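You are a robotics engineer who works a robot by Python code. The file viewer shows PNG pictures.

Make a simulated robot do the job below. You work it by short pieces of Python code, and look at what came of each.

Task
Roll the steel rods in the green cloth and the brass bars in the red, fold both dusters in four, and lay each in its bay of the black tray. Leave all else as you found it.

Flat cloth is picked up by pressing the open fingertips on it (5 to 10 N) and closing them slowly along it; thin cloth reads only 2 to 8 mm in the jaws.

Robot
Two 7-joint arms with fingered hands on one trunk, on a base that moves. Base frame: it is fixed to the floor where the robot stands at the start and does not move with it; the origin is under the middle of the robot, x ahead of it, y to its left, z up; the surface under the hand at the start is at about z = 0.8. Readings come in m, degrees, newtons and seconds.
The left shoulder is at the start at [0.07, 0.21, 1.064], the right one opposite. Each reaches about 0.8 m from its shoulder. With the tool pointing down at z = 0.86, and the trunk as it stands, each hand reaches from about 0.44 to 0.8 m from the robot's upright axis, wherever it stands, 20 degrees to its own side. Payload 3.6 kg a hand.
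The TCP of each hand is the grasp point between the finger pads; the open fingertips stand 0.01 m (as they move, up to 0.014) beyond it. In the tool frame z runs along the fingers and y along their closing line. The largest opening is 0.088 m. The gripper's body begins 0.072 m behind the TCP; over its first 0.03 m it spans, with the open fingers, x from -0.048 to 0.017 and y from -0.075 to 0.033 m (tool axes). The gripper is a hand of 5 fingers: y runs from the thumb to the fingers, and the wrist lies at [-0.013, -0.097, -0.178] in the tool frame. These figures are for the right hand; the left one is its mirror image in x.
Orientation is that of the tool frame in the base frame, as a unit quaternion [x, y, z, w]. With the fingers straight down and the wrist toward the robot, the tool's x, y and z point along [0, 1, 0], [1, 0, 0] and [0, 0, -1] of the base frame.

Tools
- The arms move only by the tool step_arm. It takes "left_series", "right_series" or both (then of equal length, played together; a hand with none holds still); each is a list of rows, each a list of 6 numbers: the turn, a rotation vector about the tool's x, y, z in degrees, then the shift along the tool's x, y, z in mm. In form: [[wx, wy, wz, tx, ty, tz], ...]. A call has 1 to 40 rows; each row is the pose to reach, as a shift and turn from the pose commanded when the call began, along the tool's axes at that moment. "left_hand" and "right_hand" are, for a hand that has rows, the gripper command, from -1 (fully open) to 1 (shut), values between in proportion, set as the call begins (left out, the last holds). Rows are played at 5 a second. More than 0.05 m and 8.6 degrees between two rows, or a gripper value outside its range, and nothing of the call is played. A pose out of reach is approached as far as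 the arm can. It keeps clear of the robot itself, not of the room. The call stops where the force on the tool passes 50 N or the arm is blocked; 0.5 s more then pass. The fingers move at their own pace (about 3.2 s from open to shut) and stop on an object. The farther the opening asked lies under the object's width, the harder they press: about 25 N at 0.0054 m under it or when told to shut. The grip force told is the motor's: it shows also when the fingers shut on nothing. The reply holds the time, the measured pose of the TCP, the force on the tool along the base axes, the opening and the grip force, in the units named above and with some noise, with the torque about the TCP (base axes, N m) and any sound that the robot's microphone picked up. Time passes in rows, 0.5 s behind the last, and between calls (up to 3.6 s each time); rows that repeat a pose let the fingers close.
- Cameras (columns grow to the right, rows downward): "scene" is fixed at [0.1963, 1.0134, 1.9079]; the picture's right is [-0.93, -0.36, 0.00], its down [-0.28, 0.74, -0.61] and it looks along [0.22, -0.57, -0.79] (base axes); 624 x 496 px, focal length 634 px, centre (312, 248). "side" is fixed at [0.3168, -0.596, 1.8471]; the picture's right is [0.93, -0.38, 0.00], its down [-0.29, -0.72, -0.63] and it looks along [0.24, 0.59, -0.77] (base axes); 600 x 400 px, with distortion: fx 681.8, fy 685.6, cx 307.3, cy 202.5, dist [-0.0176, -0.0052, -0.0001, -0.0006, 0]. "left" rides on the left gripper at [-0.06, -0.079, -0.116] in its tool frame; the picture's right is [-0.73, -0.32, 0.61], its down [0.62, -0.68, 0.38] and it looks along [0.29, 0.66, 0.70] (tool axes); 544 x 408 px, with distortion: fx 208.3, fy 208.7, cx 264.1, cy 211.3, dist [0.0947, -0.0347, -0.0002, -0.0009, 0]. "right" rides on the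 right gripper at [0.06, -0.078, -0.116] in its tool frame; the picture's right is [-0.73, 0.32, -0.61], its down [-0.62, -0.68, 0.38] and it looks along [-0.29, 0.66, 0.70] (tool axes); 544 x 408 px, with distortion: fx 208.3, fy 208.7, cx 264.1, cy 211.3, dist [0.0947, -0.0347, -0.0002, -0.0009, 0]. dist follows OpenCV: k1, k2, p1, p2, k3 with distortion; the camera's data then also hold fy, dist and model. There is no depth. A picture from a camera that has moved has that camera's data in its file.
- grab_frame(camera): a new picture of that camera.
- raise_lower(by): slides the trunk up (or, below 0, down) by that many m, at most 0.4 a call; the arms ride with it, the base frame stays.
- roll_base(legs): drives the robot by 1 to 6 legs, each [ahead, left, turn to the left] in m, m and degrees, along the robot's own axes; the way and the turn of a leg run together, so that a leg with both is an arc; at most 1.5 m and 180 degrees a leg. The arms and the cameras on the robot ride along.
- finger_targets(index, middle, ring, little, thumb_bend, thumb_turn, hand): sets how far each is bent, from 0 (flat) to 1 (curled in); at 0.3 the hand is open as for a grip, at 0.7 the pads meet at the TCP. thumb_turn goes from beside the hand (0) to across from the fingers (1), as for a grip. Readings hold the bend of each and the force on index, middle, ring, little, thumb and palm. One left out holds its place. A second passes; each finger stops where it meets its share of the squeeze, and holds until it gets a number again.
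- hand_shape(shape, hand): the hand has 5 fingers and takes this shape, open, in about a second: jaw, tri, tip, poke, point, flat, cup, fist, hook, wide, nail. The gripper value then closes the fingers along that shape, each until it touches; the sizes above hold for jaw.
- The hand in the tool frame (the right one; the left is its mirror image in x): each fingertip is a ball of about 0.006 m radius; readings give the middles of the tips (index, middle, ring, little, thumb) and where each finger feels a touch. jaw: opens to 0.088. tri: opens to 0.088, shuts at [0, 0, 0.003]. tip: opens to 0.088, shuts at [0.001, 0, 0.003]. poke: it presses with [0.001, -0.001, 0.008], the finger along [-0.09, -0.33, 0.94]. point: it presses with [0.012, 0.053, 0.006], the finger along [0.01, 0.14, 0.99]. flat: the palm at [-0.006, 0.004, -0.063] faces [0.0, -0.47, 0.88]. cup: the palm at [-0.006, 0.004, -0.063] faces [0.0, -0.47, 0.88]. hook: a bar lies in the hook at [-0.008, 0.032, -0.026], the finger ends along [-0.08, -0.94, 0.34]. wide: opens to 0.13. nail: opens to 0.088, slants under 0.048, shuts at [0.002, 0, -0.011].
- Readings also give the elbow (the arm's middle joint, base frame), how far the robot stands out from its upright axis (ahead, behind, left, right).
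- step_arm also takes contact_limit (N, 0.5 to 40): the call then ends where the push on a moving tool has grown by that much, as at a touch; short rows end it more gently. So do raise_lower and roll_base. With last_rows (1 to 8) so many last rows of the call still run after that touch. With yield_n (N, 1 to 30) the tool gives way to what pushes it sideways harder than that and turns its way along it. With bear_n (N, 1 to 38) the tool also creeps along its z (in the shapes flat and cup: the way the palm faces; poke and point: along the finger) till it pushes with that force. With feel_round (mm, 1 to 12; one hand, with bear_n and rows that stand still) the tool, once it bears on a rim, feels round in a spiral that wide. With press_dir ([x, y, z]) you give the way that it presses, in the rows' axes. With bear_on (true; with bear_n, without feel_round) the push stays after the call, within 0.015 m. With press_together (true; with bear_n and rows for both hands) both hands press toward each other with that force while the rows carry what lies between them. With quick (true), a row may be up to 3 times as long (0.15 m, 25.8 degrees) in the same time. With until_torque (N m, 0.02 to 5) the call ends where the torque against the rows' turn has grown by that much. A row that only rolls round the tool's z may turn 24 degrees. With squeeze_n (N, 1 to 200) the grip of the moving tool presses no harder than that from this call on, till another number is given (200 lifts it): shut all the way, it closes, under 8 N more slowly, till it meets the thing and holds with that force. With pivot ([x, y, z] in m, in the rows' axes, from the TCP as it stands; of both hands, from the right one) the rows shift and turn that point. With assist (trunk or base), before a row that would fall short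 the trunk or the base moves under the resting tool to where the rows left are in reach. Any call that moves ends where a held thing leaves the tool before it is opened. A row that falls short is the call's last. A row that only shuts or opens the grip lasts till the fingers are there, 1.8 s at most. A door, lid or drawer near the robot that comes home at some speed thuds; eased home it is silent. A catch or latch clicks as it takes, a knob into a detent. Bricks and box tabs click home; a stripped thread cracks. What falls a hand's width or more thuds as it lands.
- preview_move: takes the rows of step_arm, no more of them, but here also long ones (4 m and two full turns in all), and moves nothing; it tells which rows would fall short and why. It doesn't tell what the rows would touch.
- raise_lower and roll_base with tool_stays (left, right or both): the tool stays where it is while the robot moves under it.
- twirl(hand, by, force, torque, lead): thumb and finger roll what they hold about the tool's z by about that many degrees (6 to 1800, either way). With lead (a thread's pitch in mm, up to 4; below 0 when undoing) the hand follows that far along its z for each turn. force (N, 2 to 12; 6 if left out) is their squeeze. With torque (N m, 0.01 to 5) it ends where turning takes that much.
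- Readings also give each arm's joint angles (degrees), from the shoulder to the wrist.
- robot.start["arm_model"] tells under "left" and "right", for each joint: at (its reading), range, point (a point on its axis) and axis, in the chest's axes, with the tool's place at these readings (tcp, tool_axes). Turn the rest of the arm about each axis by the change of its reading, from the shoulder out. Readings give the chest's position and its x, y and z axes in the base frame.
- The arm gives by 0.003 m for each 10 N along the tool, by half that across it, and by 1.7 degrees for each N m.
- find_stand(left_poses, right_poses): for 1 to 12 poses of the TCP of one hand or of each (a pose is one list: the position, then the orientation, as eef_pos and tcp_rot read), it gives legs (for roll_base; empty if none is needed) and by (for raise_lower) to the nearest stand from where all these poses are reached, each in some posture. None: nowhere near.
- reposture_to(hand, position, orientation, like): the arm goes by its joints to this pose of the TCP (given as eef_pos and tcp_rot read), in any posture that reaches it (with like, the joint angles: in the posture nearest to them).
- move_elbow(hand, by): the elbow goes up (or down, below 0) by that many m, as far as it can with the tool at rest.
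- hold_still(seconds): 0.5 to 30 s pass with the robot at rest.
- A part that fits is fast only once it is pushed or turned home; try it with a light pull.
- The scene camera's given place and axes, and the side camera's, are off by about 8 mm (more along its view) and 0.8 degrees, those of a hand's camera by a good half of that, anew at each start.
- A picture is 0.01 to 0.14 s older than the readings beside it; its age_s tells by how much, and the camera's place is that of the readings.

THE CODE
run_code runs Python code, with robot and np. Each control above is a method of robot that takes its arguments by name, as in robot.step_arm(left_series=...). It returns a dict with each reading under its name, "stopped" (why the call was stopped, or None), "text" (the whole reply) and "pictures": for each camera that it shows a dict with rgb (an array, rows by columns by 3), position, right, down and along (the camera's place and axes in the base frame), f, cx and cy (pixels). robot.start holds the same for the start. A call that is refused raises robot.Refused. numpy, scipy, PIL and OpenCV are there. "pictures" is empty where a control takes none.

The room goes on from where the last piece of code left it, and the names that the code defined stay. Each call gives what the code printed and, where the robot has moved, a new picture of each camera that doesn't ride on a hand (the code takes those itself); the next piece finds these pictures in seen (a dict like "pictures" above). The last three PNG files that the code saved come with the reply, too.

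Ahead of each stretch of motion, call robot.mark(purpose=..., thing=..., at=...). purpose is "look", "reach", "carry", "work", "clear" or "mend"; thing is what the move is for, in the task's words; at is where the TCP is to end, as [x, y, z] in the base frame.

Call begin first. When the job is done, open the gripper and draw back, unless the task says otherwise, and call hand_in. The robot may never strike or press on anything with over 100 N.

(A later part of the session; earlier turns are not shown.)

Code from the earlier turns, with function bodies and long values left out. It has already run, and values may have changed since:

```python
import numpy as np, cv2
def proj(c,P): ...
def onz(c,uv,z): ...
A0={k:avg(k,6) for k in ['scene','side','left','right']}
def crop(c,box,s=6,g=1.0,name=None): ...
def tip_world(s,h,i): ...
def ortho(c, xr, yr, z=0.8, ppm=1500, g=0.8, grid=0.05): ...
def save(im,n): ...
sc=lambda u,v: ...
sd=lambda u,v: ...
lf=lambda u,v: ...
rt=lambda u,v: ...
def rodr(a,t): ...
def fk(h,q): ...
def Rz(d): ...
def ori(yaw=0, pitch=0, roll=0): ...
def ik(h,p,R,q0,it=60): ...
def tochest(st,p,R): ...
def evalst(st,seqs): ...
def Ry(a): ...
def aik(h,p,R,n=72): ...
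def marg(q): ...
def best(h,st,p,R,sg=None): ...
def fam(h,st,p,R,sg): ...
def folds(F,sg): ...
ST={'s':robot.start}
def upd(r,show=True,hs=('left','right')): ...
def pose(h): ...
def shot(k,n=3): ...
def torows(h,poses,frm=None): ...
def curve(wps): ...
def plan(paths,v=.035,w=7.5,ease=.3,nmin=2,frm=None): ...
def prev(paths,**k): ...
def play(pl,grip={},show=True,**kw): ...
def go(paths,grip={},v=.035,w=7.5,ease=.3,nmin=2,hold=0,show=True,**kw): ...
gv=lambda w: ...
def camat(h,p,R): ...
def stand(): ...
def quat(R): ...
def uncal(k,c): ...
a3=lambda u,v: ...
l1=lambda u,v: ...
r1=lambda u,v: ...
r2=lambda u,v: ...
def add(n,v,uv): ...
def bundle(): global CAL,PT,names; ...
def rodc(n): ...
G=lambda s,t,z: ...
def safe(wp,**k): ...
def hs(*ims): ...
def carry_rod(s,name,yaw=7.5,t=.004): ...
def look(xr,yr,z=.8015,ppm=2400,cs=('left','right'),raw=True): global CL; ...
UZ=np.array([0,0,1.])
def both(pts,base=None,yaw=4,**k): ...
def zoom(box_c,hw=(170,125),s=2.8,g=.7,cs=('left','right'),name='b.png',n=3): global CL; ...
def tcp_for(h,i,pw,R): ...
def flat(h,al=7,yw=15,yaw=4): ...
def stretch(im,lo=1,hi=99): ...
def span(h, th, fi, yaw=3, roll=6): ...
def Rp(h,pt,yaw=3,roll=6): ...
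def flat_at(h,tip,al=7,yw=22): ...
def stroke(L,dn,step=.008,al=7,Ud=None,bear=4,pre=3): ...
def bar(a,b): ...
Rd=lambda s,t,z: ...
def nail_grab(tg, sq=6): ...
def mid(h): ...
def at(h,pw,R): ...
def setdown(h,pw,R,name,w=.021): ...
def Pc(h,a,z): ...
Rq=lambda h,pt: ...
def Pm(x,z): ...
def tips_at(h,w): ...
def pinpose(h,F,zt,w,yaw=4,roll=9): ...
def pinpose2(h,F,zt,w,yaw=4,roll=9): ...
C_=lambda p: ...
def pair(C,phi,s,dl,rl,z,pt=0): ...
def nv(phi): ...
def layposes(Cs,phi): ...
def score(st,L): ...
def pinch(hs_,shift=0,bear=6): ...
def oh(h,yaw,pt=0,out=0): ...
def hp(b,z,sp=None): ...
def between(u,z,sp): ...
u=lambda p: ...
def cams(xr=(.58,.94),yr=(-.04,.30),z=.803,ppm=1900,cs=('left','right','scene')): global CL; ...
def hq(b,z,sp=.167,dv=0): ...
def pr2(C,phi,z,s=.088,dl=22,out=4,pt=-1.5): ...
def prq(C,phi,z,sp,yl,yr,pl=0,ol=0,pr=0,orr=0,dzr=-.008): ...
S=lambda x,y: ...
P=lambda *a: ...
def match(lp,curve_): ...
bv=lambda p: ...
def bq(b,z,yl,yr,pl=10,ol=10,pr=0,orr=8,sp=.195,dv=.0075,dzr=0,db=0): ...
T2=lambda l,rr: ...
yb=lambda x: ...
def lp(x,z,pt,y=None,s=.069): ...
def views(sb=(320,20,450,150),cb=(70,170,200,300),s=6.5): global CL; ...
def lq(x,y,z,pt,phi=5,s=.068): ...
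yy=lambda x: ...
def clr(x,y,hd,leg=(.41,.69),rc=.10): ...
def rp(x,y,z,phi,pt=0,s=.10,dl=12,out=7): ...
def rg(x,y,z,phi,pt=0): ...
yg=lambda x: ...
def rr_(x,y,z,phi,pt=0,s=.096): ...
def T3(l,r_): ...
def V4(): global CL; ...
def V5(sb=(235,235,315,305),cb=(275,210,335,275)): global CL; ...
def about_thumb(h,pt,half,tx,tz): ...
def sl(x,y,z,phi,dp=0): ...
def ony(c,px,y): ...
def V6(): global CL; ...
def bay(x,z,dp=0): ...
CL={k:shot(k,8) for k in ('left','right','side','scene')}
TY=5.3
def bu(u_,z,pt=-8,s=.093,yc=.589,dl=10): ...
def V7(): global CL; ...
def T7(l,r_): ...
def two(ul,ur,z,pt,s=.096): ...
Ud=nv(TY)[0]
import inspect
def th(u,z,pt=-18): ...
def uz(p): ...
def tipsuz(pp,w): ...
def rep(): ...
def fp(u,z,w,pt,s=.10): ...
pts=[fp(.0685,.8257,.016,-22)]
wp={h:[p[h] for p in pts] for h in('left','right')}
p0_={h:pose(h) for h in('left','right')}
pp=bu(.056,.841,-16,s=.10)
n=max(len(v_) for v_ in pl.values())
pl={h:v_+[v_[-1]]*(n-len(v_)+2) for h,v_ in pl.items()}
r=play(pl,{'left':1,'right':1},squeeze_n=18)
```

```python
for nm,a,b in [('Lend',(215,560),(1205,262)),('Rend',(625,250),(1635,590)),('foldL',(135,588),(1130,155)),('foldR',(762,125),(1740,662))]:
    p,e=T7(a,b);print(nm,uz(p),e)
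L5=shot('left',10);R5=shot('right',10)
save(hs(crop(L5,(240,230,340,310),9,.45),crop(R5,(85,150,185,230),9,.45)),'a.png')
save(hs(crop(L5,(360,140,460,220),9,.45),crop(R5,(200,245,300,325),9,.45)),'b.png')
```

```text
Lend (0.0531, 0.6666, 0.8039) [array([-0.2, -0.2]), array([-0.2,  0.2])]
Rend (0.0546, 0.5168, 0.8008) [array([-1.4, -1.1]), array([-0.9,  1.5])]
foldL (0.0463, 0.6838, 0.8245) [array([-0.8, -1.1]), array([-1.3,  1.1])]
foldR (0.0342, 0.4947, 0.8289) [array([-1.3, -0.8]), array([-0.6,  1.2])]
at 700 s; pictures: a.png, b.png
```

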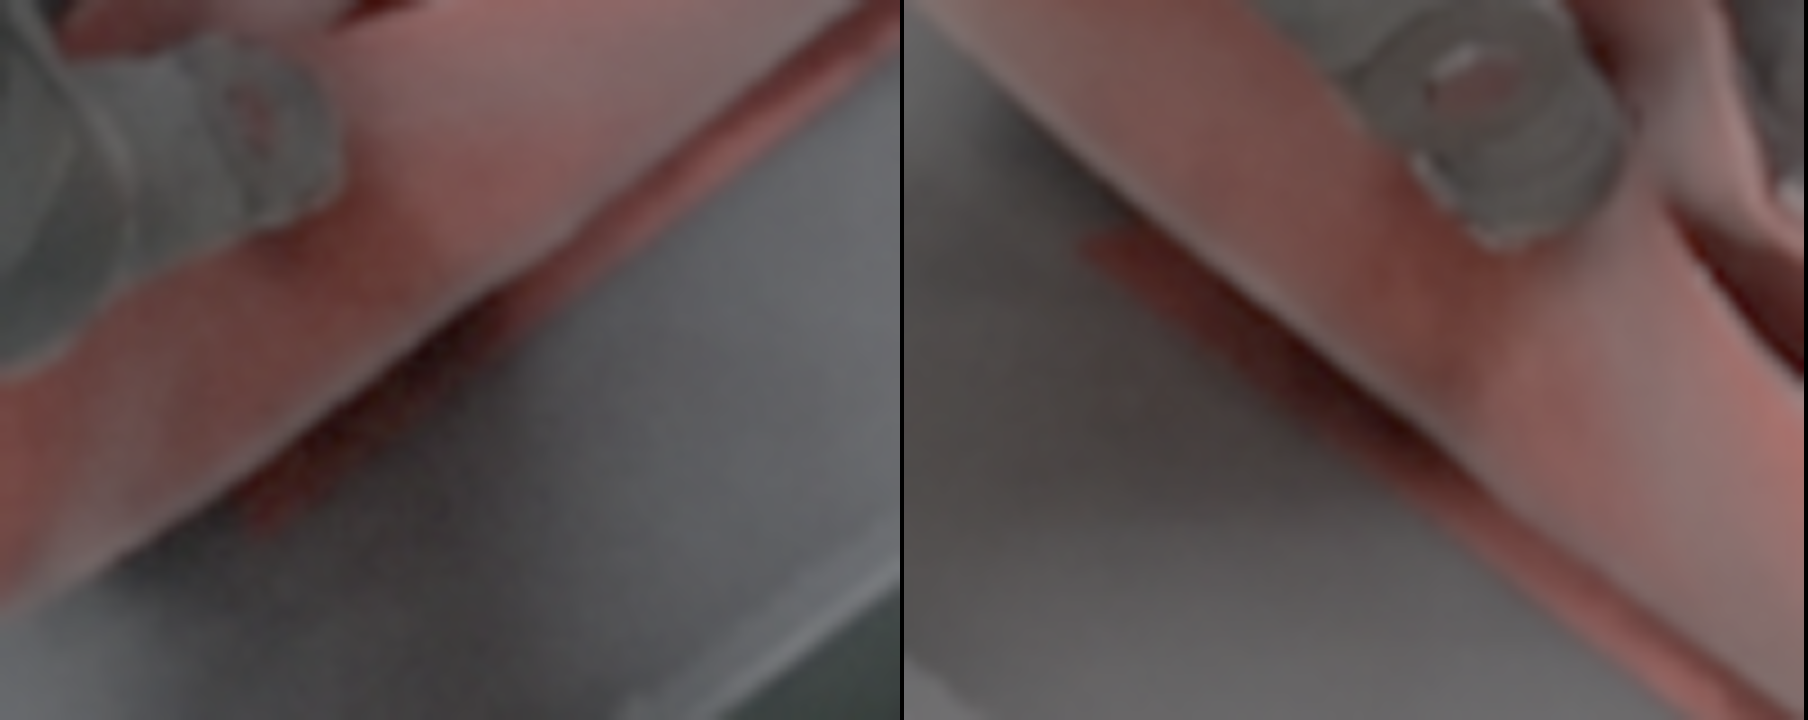

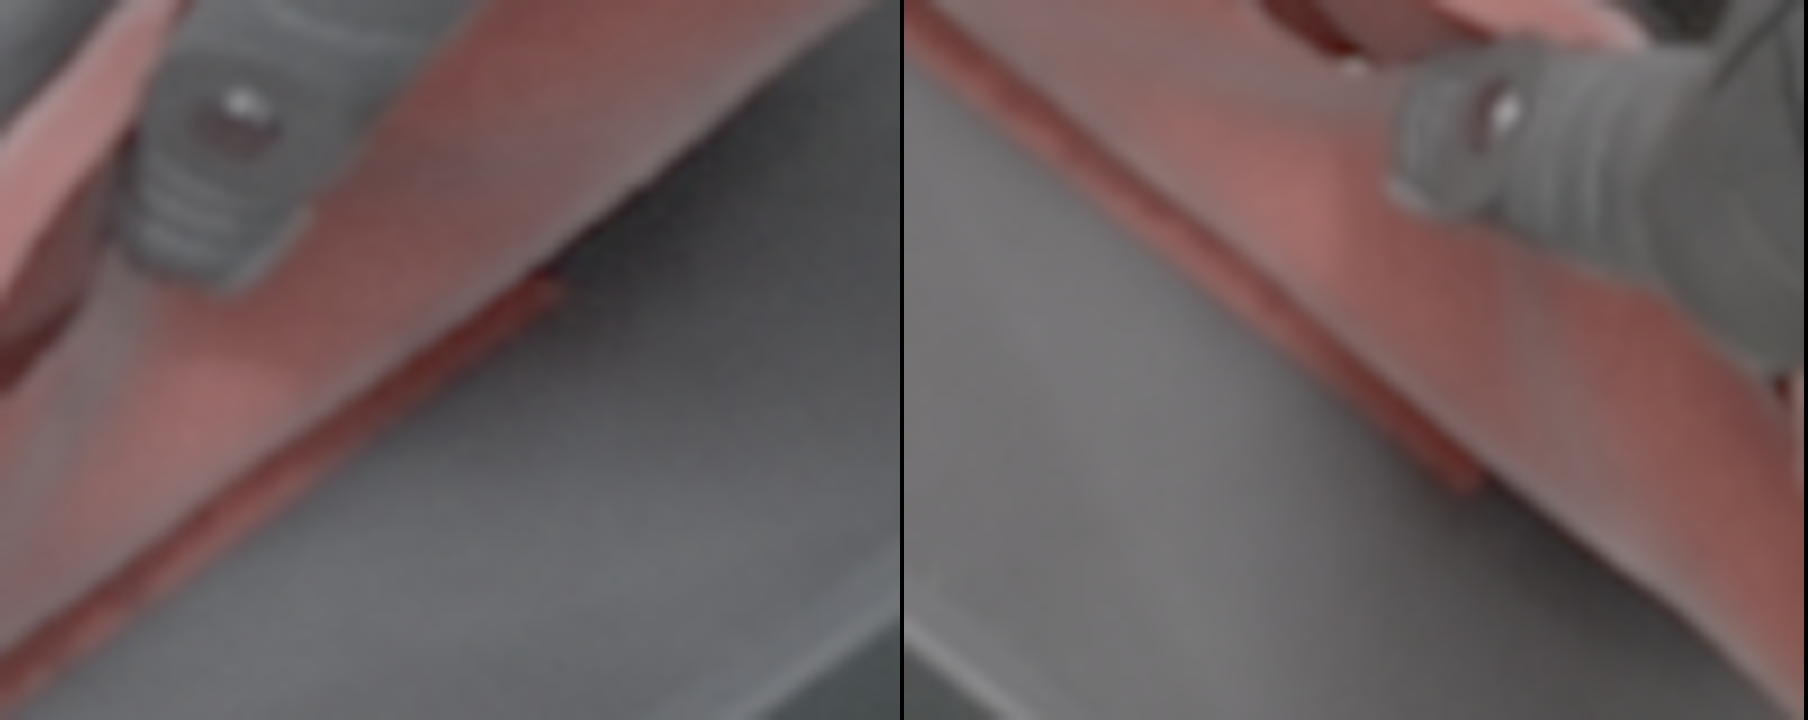

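```python
def col(c,x,y,r=0):
    a=c['rgb'][int(round(y))-r:int(round(y))+r+1,int(round(x))-r:int(round(x))+r+1].reshape(-1,3).mean(0);return a.round(1),(a[1]/a[0]).round(2),(a[2]/a[0]).round(2)
for x in (300,320,340,360,380,400):
    # profile down a column of the left picture
    y0=int(80+(560+(x*2.7-190*2.7-215)*(250-560)/(625-215))/2.7)
    print(x,[tuple(int(v) for v in L5['rgb'][y,x]) for y in range(y0-9,y0+5)])
save(crop(L5,(290,190,390,270),16,.6),'a.png')
save(hs(crop(shot('side',10),(325,45,380,92),16,.45),crop(shot('scene',10),(25,300,105,395),8,.45)),'b.png')
```

```text
300 [(45, 26, 25), (43, 26, 26), (38, 22, 22), (30, 14, 14), (24, 8, 7), (23, 6, 5), (24, 6, 5), (24, 7, 7), (23, 7, 8), (21, 8, 9), (17, 9, 10), (15, 11, 11), (14, 12, 13), (15, 13, 14)]
320 [(44, 29, 29), (37, 21, 21), (31, 13, 13), (28, 8, 8), (34, 10, 9), (44, 15, 15), (52, 20, 19), (55, 23, 21), (52, 24, 23), (45, 24, 24), (36, 23, 24), (29, 24, 26), (27, 26, 28), (27, 27, 29)]
340 [(45, 32, 32), (35, 21, 21), (24, 8, 8), (23, 6, 5), (25, 6, 5), (27, 7, 6), (32, 10, 10), (39, 16, 15), (43, 21, 21), (39, 23, 24), (32, 23, 24), (29, 25, 27), (28, 28, 30), (29, 29, 32)]
360 [(49, 34, 34), (43, 28, 28), (35, 17, 17), (30, 11, 10), (32, 10, 9), (34, 11, 10), (38, 13, 13), (41, 18, 17), (40, 21, 21), (35, 23, 24), (30, 24, 26), (29, 27, 29), (29, 29, 32), (31, 31, 34)]
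380 [(65, 40, 40), (60, 37, 37), (53, 31, 31), (43, 22, 22), (36, 13, 13), (38, 12, 12), (44, 16, 14), (50, 20, 19), (53, 24, 23), (49, 25, 25), (41, 26, 27), (35, 27, 29), (32, 30, 32), (33, 32, 35)]
400 [(51, 27, 27), (51, 30, 29), (49, 30, 30), (43, 26, 26), (33, 15, 15), (28, 8, 8), (29, 8, 8), (29, 9, 8), (29, 10, 10), (27, 12, 13), (25, 15, 16), (22, 17, 19), (22, 20, 22), (23, 23, 25)]
at 700 s; pictures: a.png, b.png
```

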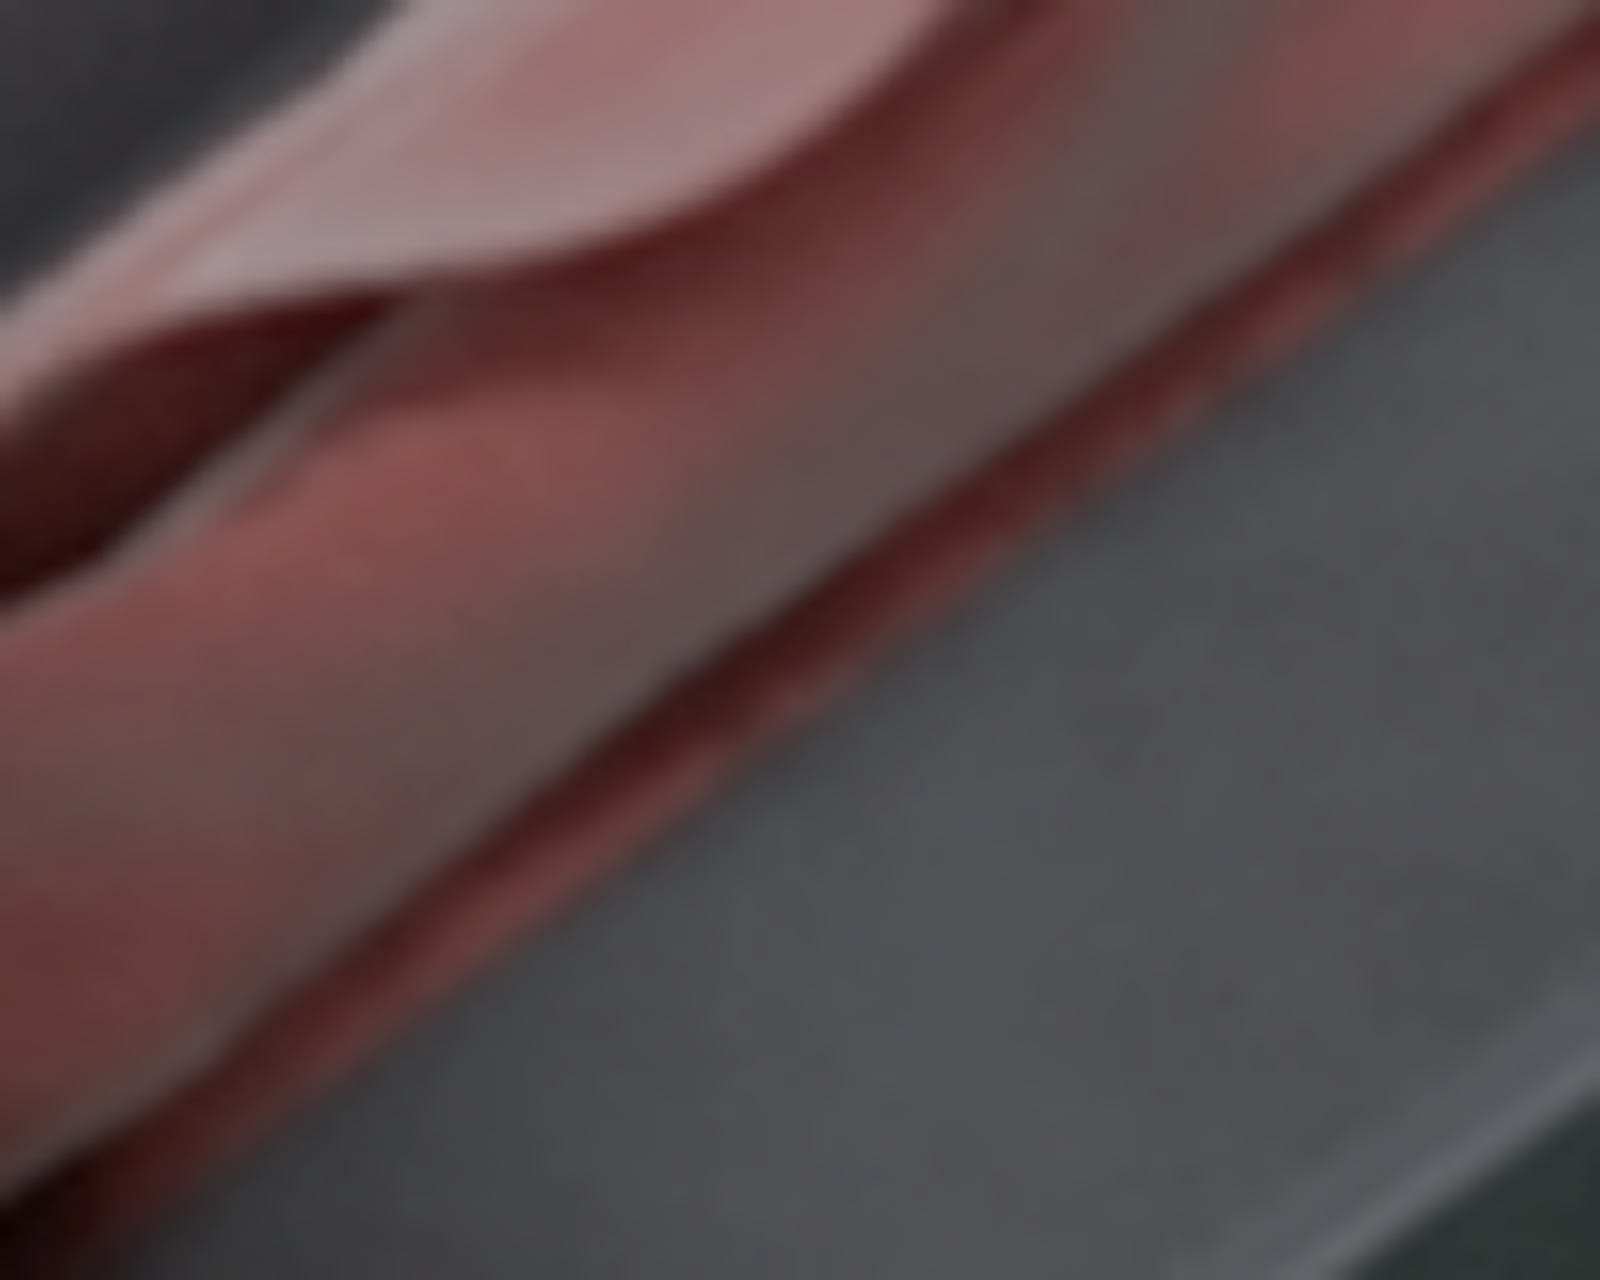

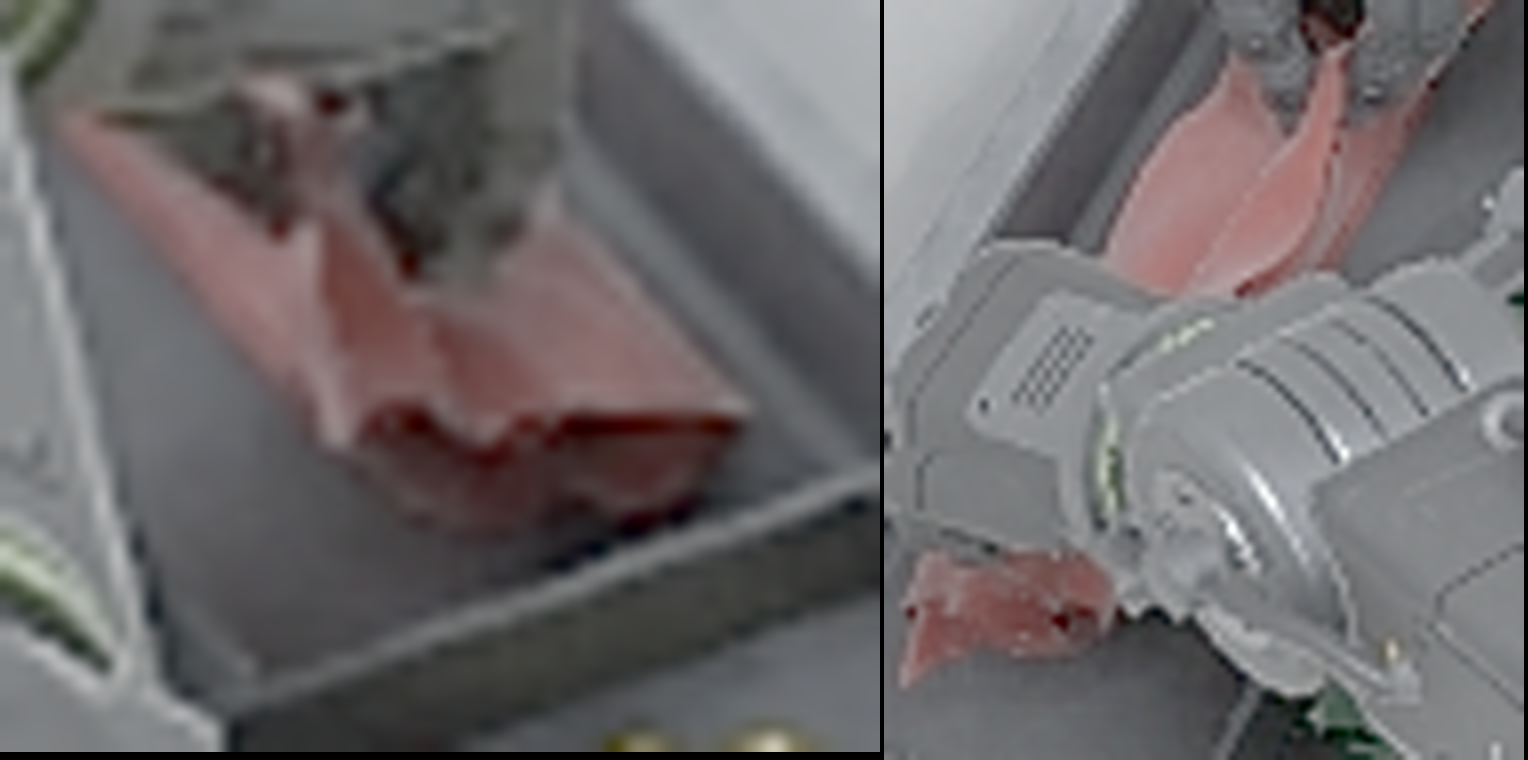

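```python
save(hs(ortho(A0['side'],(.68,.98),(.25,.75),z=.804,ppm=1850,grid=.05,g=.5),ortho(A0['scene'],(.68,.98),(.25,.75),z=.804,ppm=1850,grid=.05,g=.5)),'a.png')
```

```text
at 700 s; pictures: a.png
```

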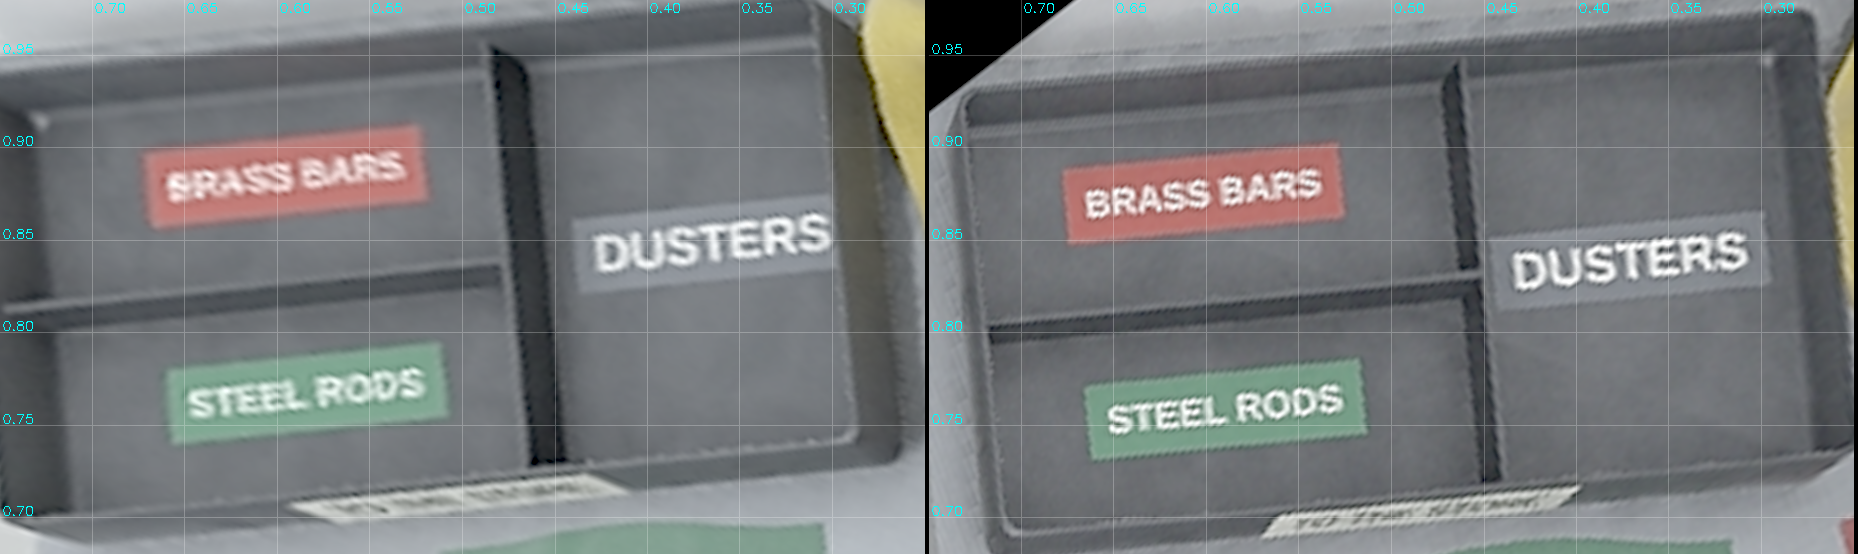

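```python
pts=[bu(.064,.850,-14,s=.10),bu(.070,.861,-12,s=.10)]
wp={h:[p[h] for p in pts] for h in('left','right')}
print(safe(wp,v=.004,w=2))
robot.mark(purpose='work',thing='red cloth',at=[float(x) for x in pts[-1]['right'][0]])
r=go(wp,v=.004,w=2,hold=2)
rep()
V7()
```

```text
True
t 702.9 stopped: None
  left [0.8808 0.645  0.8608] ypr [ -3.1 -11.8  -7.5] F [0.8, 0.0, -2.7] w 0.0014 g 18.0 [0.1, 0.0, 0.1, 0.0, 0.0, 0.0] q [77.8, 28.0, -87.5, 61.6, 74.7, -32.8, 19.0]
  right [0.8893 0.5459 0.8603] ypr [ 13.8 -12.1   7.5] F [-1.0, -0.7, -3.2] w 0.0 g 18.0 [0.1, 0.0, 0.0, 0.0, 0.1, 0.0] q [69.9, 8.6, -75.7, 64.7, 25.7, -61.0, 70.0]
left [0.54, -0.01, -2.25] [-0.02, 0.02, 0.0] None [(0.0774, 0.8607), (0.0771, 0.858), (0.0759, 0.8571), (0.0682, 0.8597)]
right [-0.95, -0.58, -3.13] [0.12, -0.2, -0.03] None [(0.0724, 0.8576), (0.0744, 0.8558), (0.0719, 0.8582), (0.0651, 0.8573)]
at 703 s; pictures: scene, side, a.png, b.png
```

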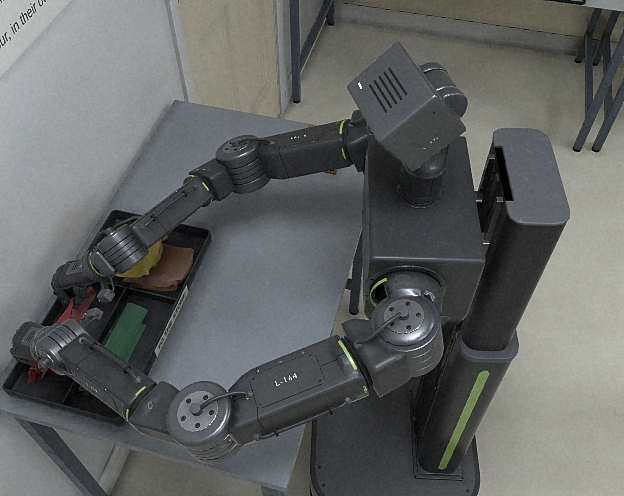

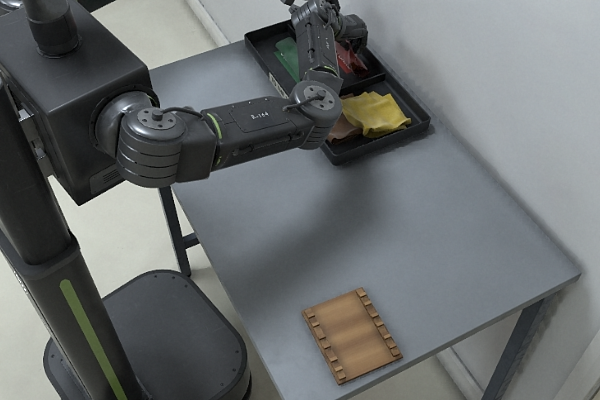

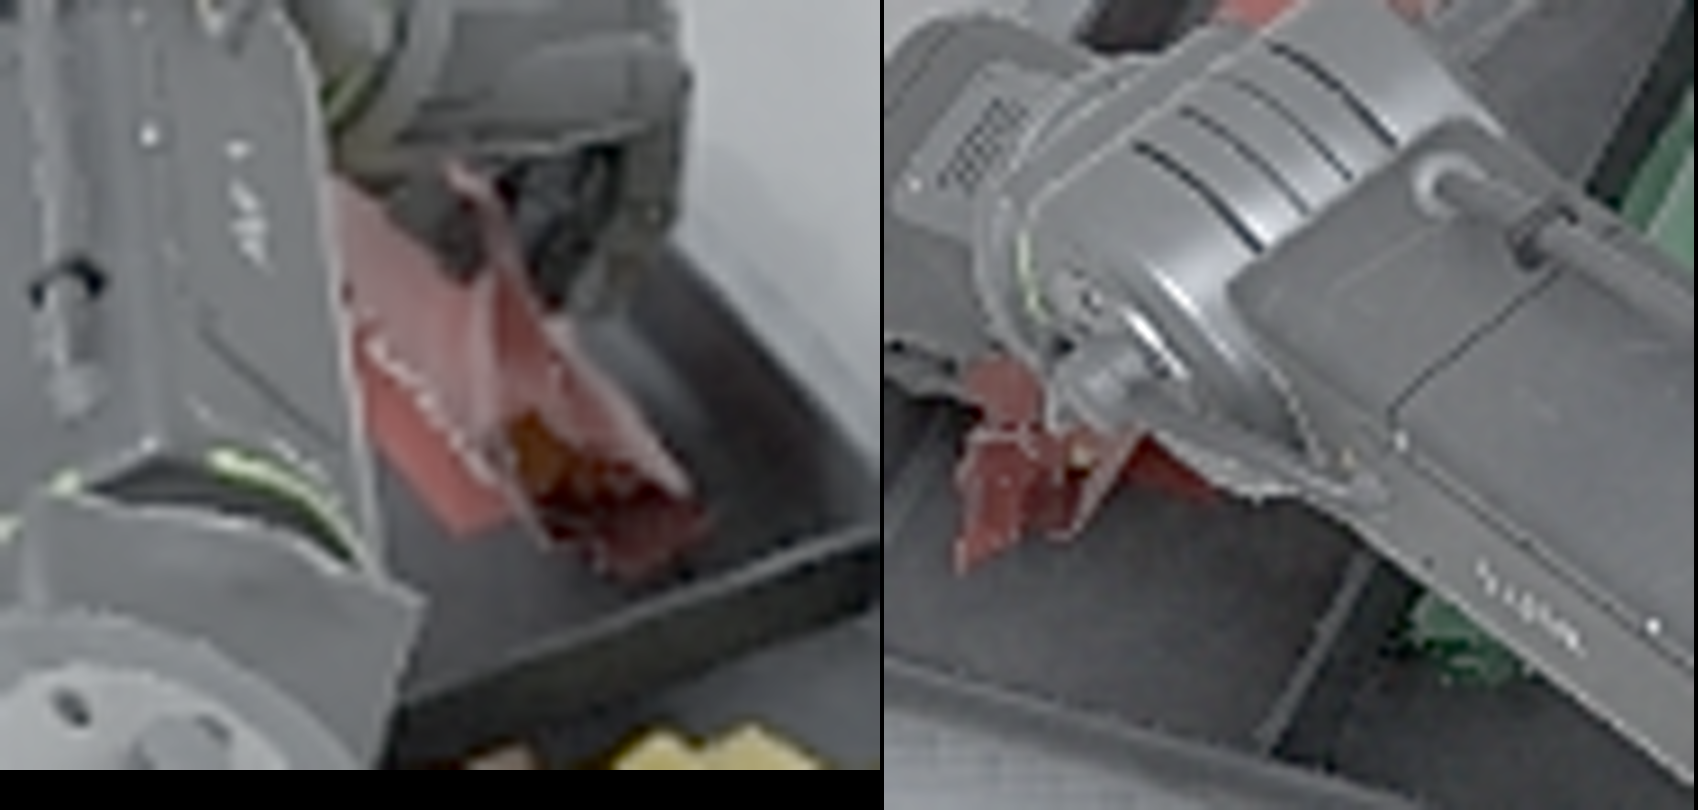

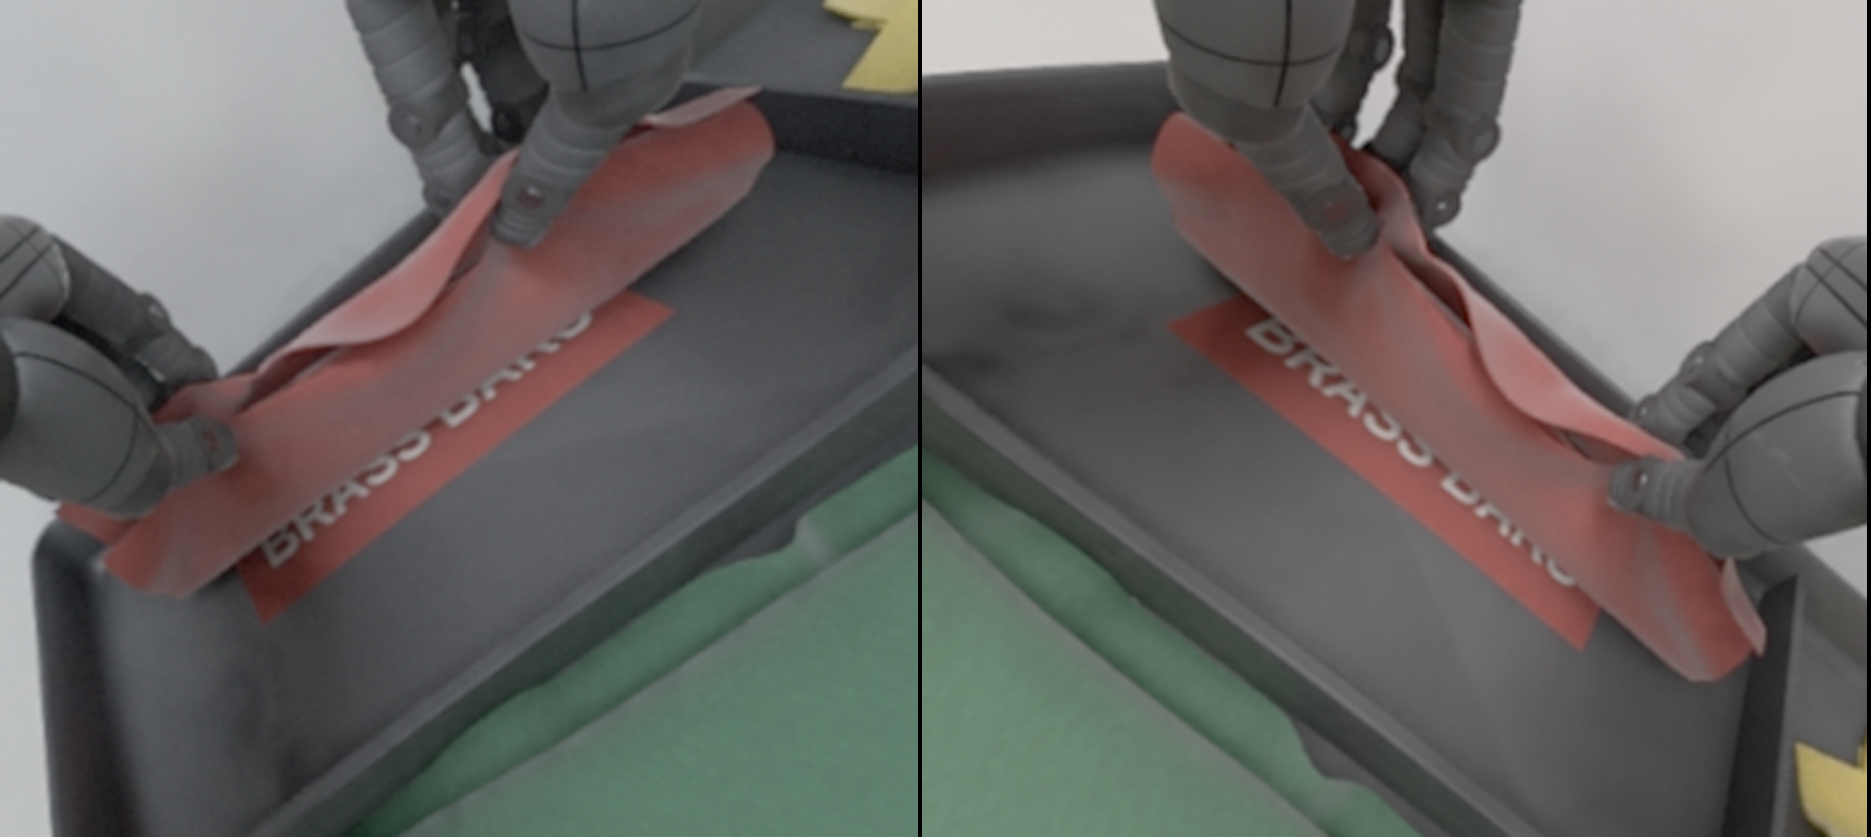

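```python
SD=shot('side',24);SC=shot('scene',24)
save(hs(crop(SD,(338,42,376,82),22,.4),crop(SC,(22,352,62,392),22,.4)),'a.png')
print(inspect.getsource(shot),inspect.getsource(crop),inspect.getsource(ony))
```

```text
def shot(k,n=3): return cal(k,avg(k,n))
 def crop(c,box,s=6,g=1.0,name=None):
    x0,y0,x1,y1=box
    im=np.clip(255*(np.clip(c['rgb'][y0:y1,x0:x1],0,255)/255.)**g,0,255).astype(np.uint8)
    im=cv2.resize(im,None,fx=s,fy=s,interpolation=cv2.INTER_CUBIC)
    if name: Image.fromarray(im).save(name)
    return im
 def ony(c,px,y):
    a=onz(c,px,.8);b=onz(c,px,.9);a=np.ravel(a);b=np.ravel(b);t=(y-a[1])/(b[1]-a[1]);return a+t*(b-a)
at 703 s; pictures: a.png
```

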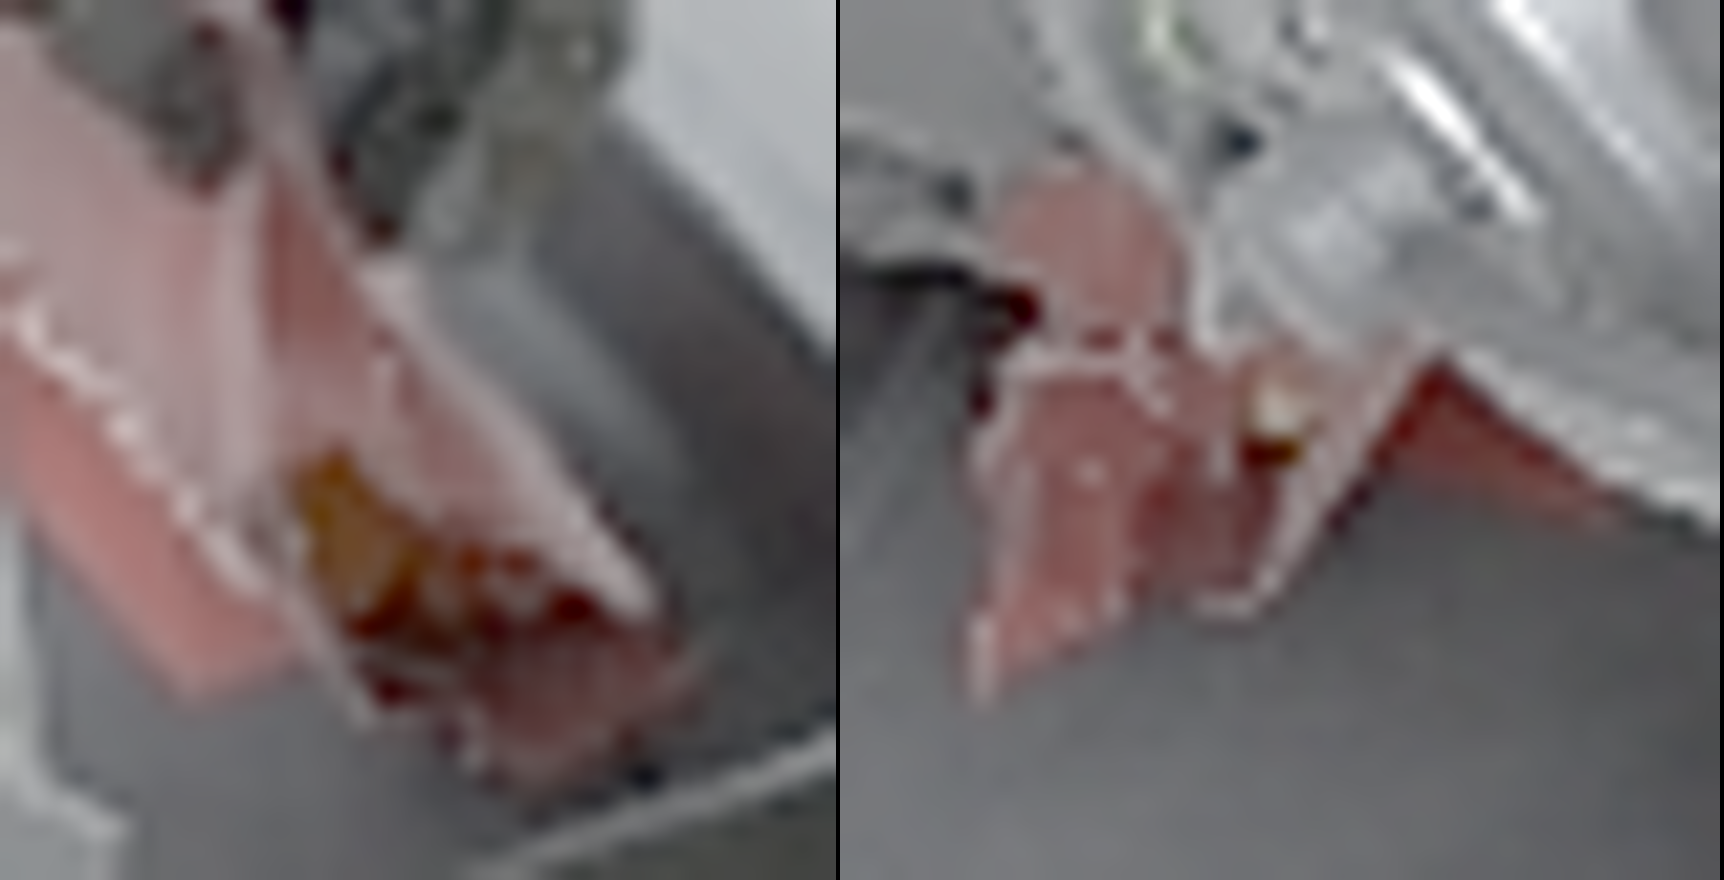

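```python
def xsec(c,y,ur=(0.0,.125),zr=(.795,.885),ppm=7000,g=.45):
    W=int((ur[1]-ur[0])*ppm);H=int((zr[1]-zr[0])*ppm)
    U_,Z_=np.meshgrid(ur[0]+(np.arange(W)+.5)/ppm,zr[1]-(np.arange(H)+.5)/ppm)
    Vd=Rz(TY)@[0,1,0]
    Pn=np.array([.8152,.589,0])+U_.reshape(-1,1)*Ud+(y)*Vd+Z_.reshape(-1,1)*UZ
    uv=proj(c,Pn).astype(np.float32)
    im=cv2.remap(c['rgb'].astype(np.float32),uv[:,0].reshape(H,W),uv[:,1].reshape(H,W),cv2.INTER_CUBIC)
    im=np.ascontiguousarray((255*(np.clip(im,0,255)/255)**g).astype(np.uint8));ov=im.copy()
    for a in np.arange(np.ceil(ur[0]*100),ur[1]*100)/100:
        q=int((a-ur[0])*ppm);cv2.line(ov,(q,0),(q,H),(255,255,255),1);cv2.putText(ov,f'{a*1000:.0f}',(q+2,12),0,.45,(0,255,255),1);cv2.putText(im,f'{a*1000:.0f}',(q+2,12),0,.45,(0,255,255),1)
    for a in np.arange(np.ceil(zr[0]*100),zr[1]*100)/100:
        q=int((zr[1]-a)*ppm);cv2.line(ov,(0,q),(W,q),(255,255,255),1);cv2.putText(ov,f'{a:.2f}',(2,q-2),0,.45,(0,255,255),1);cv2.putText(im,f'{a:.2f}',(2,q-2),0,.45,(0,255,255),1)
    return cv2.addWeighted(im,.8,ov,.2,0)
save(hs(xsec(SD,-.078),xsec(SD,-.105)),'a.png')
save(hs(xsec(SC,.072),xsec(SC,.100)),'b.png')
```

```text
at 703 s; pictures: a.png, b.png
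```

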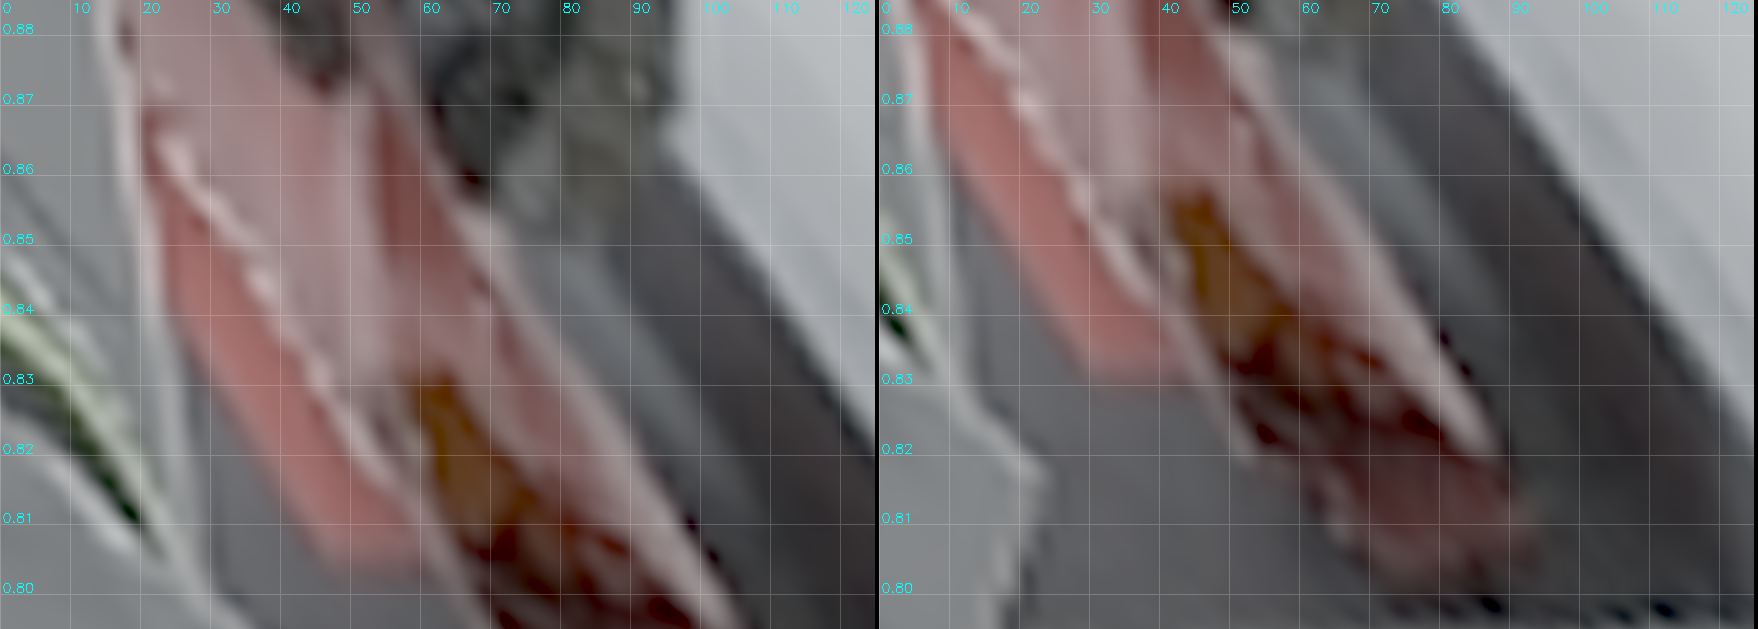

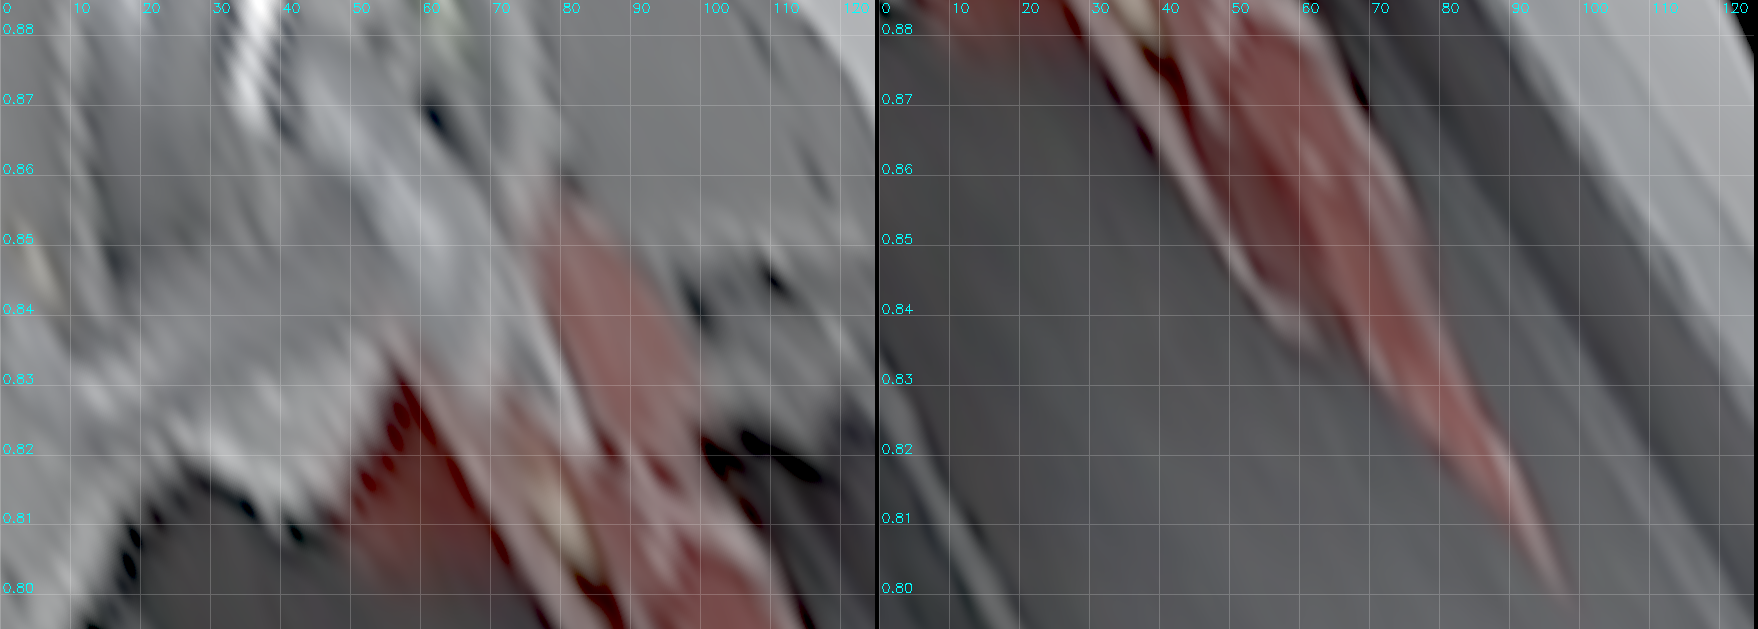

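```python
def line(c,px):
    a=np.ravel(onz(c,px,.80));b=np.ravel(onz(c,px,.83));return uz(a),uz(b)
print('left cam lower silhouette')
for px in [(260,545),(350,470),(450,398),(550,330),(625,285),(720,215)]: print(line(CL['left'],(190+px[0]/2.7,80+px[1]/2.7)))
print('side rear silhouette')
for px in [(0,290),(130,410),(260,590)]: print(line(SD,(338+px[0]/22,42+px[1]/22)))
print('side front silhouette')
for px in [(410,270),(520,420),(650,600)]: print(line(SD,(338+px[0]/22,42+px[1]/22)))
for nm,a,b in [('hemmid',(410,315),(1520,405)),('hemk',(250,378),(1422,248)),('Rcorner',(760,90),(1758,655)),('Lbot',(180,597),(1178,235)),('Rbot',(755,185),(1700,680)),('Ltop',(103,560),(1165,120))]:
    p,e=T7(a,b);print(nm,uz(p),e)
save(hs(ortho(SD,(.82,.95),(.45,.73),z=.82,ppm=3300,grid=.02,g=.5),ortho(SC,(.82,.95),(.45,.73),z=.82,ppm=3300,grid=.02,g=.5)),'a.png')
```

```text
left cam lower silhouette
((0.0771, 0.6606, 0.8), (0.055, 0.6508, 0.83))
((0.0776, 0.6193, 0.8), (0.0555, 0.6168, 0.83))
((0.0753, 0.5778, 0.8), (0.0535, 0.5827, 0.83))
((0.0723, 0.5404, 0.8), (0.0511, 0.552, 0.83))
((0.0686, 0.5161, 0.8), (0.0481, 0.532, 0.83))
((0.0678, 0.4837, 0.8), (0.0474, 0.5053, 0.83))
side rear silhouette
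((0.0659, 0.5887, 0.8), (0.0467, 0.5547, 0.83))
((0.0684, 0.5646, 0.8), (0.0491, 0.5314, 0.83))
((0.0658, 0.532, 0.8), (0.0466, 0.4996, 0.83))
side front silhouette
((0.1072, 0.5744, 0.8), (0.0868, 0.5408, 0.83))
((0.1049, 0.5467, 0.8), (0.0845, 0.5139, 0.83))
((0.1019, 0.5143, 0.8), (0.0816, 0.4824, 0.83))
hemmid (0.0602, 0.5793, 0.858) [array([0.1, 0.1]), array([ 0.1, -0.1])]
hemk (0.0665, 0.6219, 0.8716) [array([-0.2, -0.2]), array([-0.2,  0.2])]
Rcorner (0.045, 0.497, 0.8604) [array([-0.5, -0.3]), array([-0.3,  0.5])]
Lbot (0.078, 0.6941, 0.8042) [array([0.3, 0.4]), array([ 0.5, -0.4])]
Rbot (0.054, 0.4892, 0.8236) [array([-1.8, -1.3]), array([-1. ,  1.7])]
Ltop (0.0659, 0.6881, 0.8537) [array([1.1, 1.3]), array([ 1.4, -1.5])]
at 703 s; pictures: a.png
```

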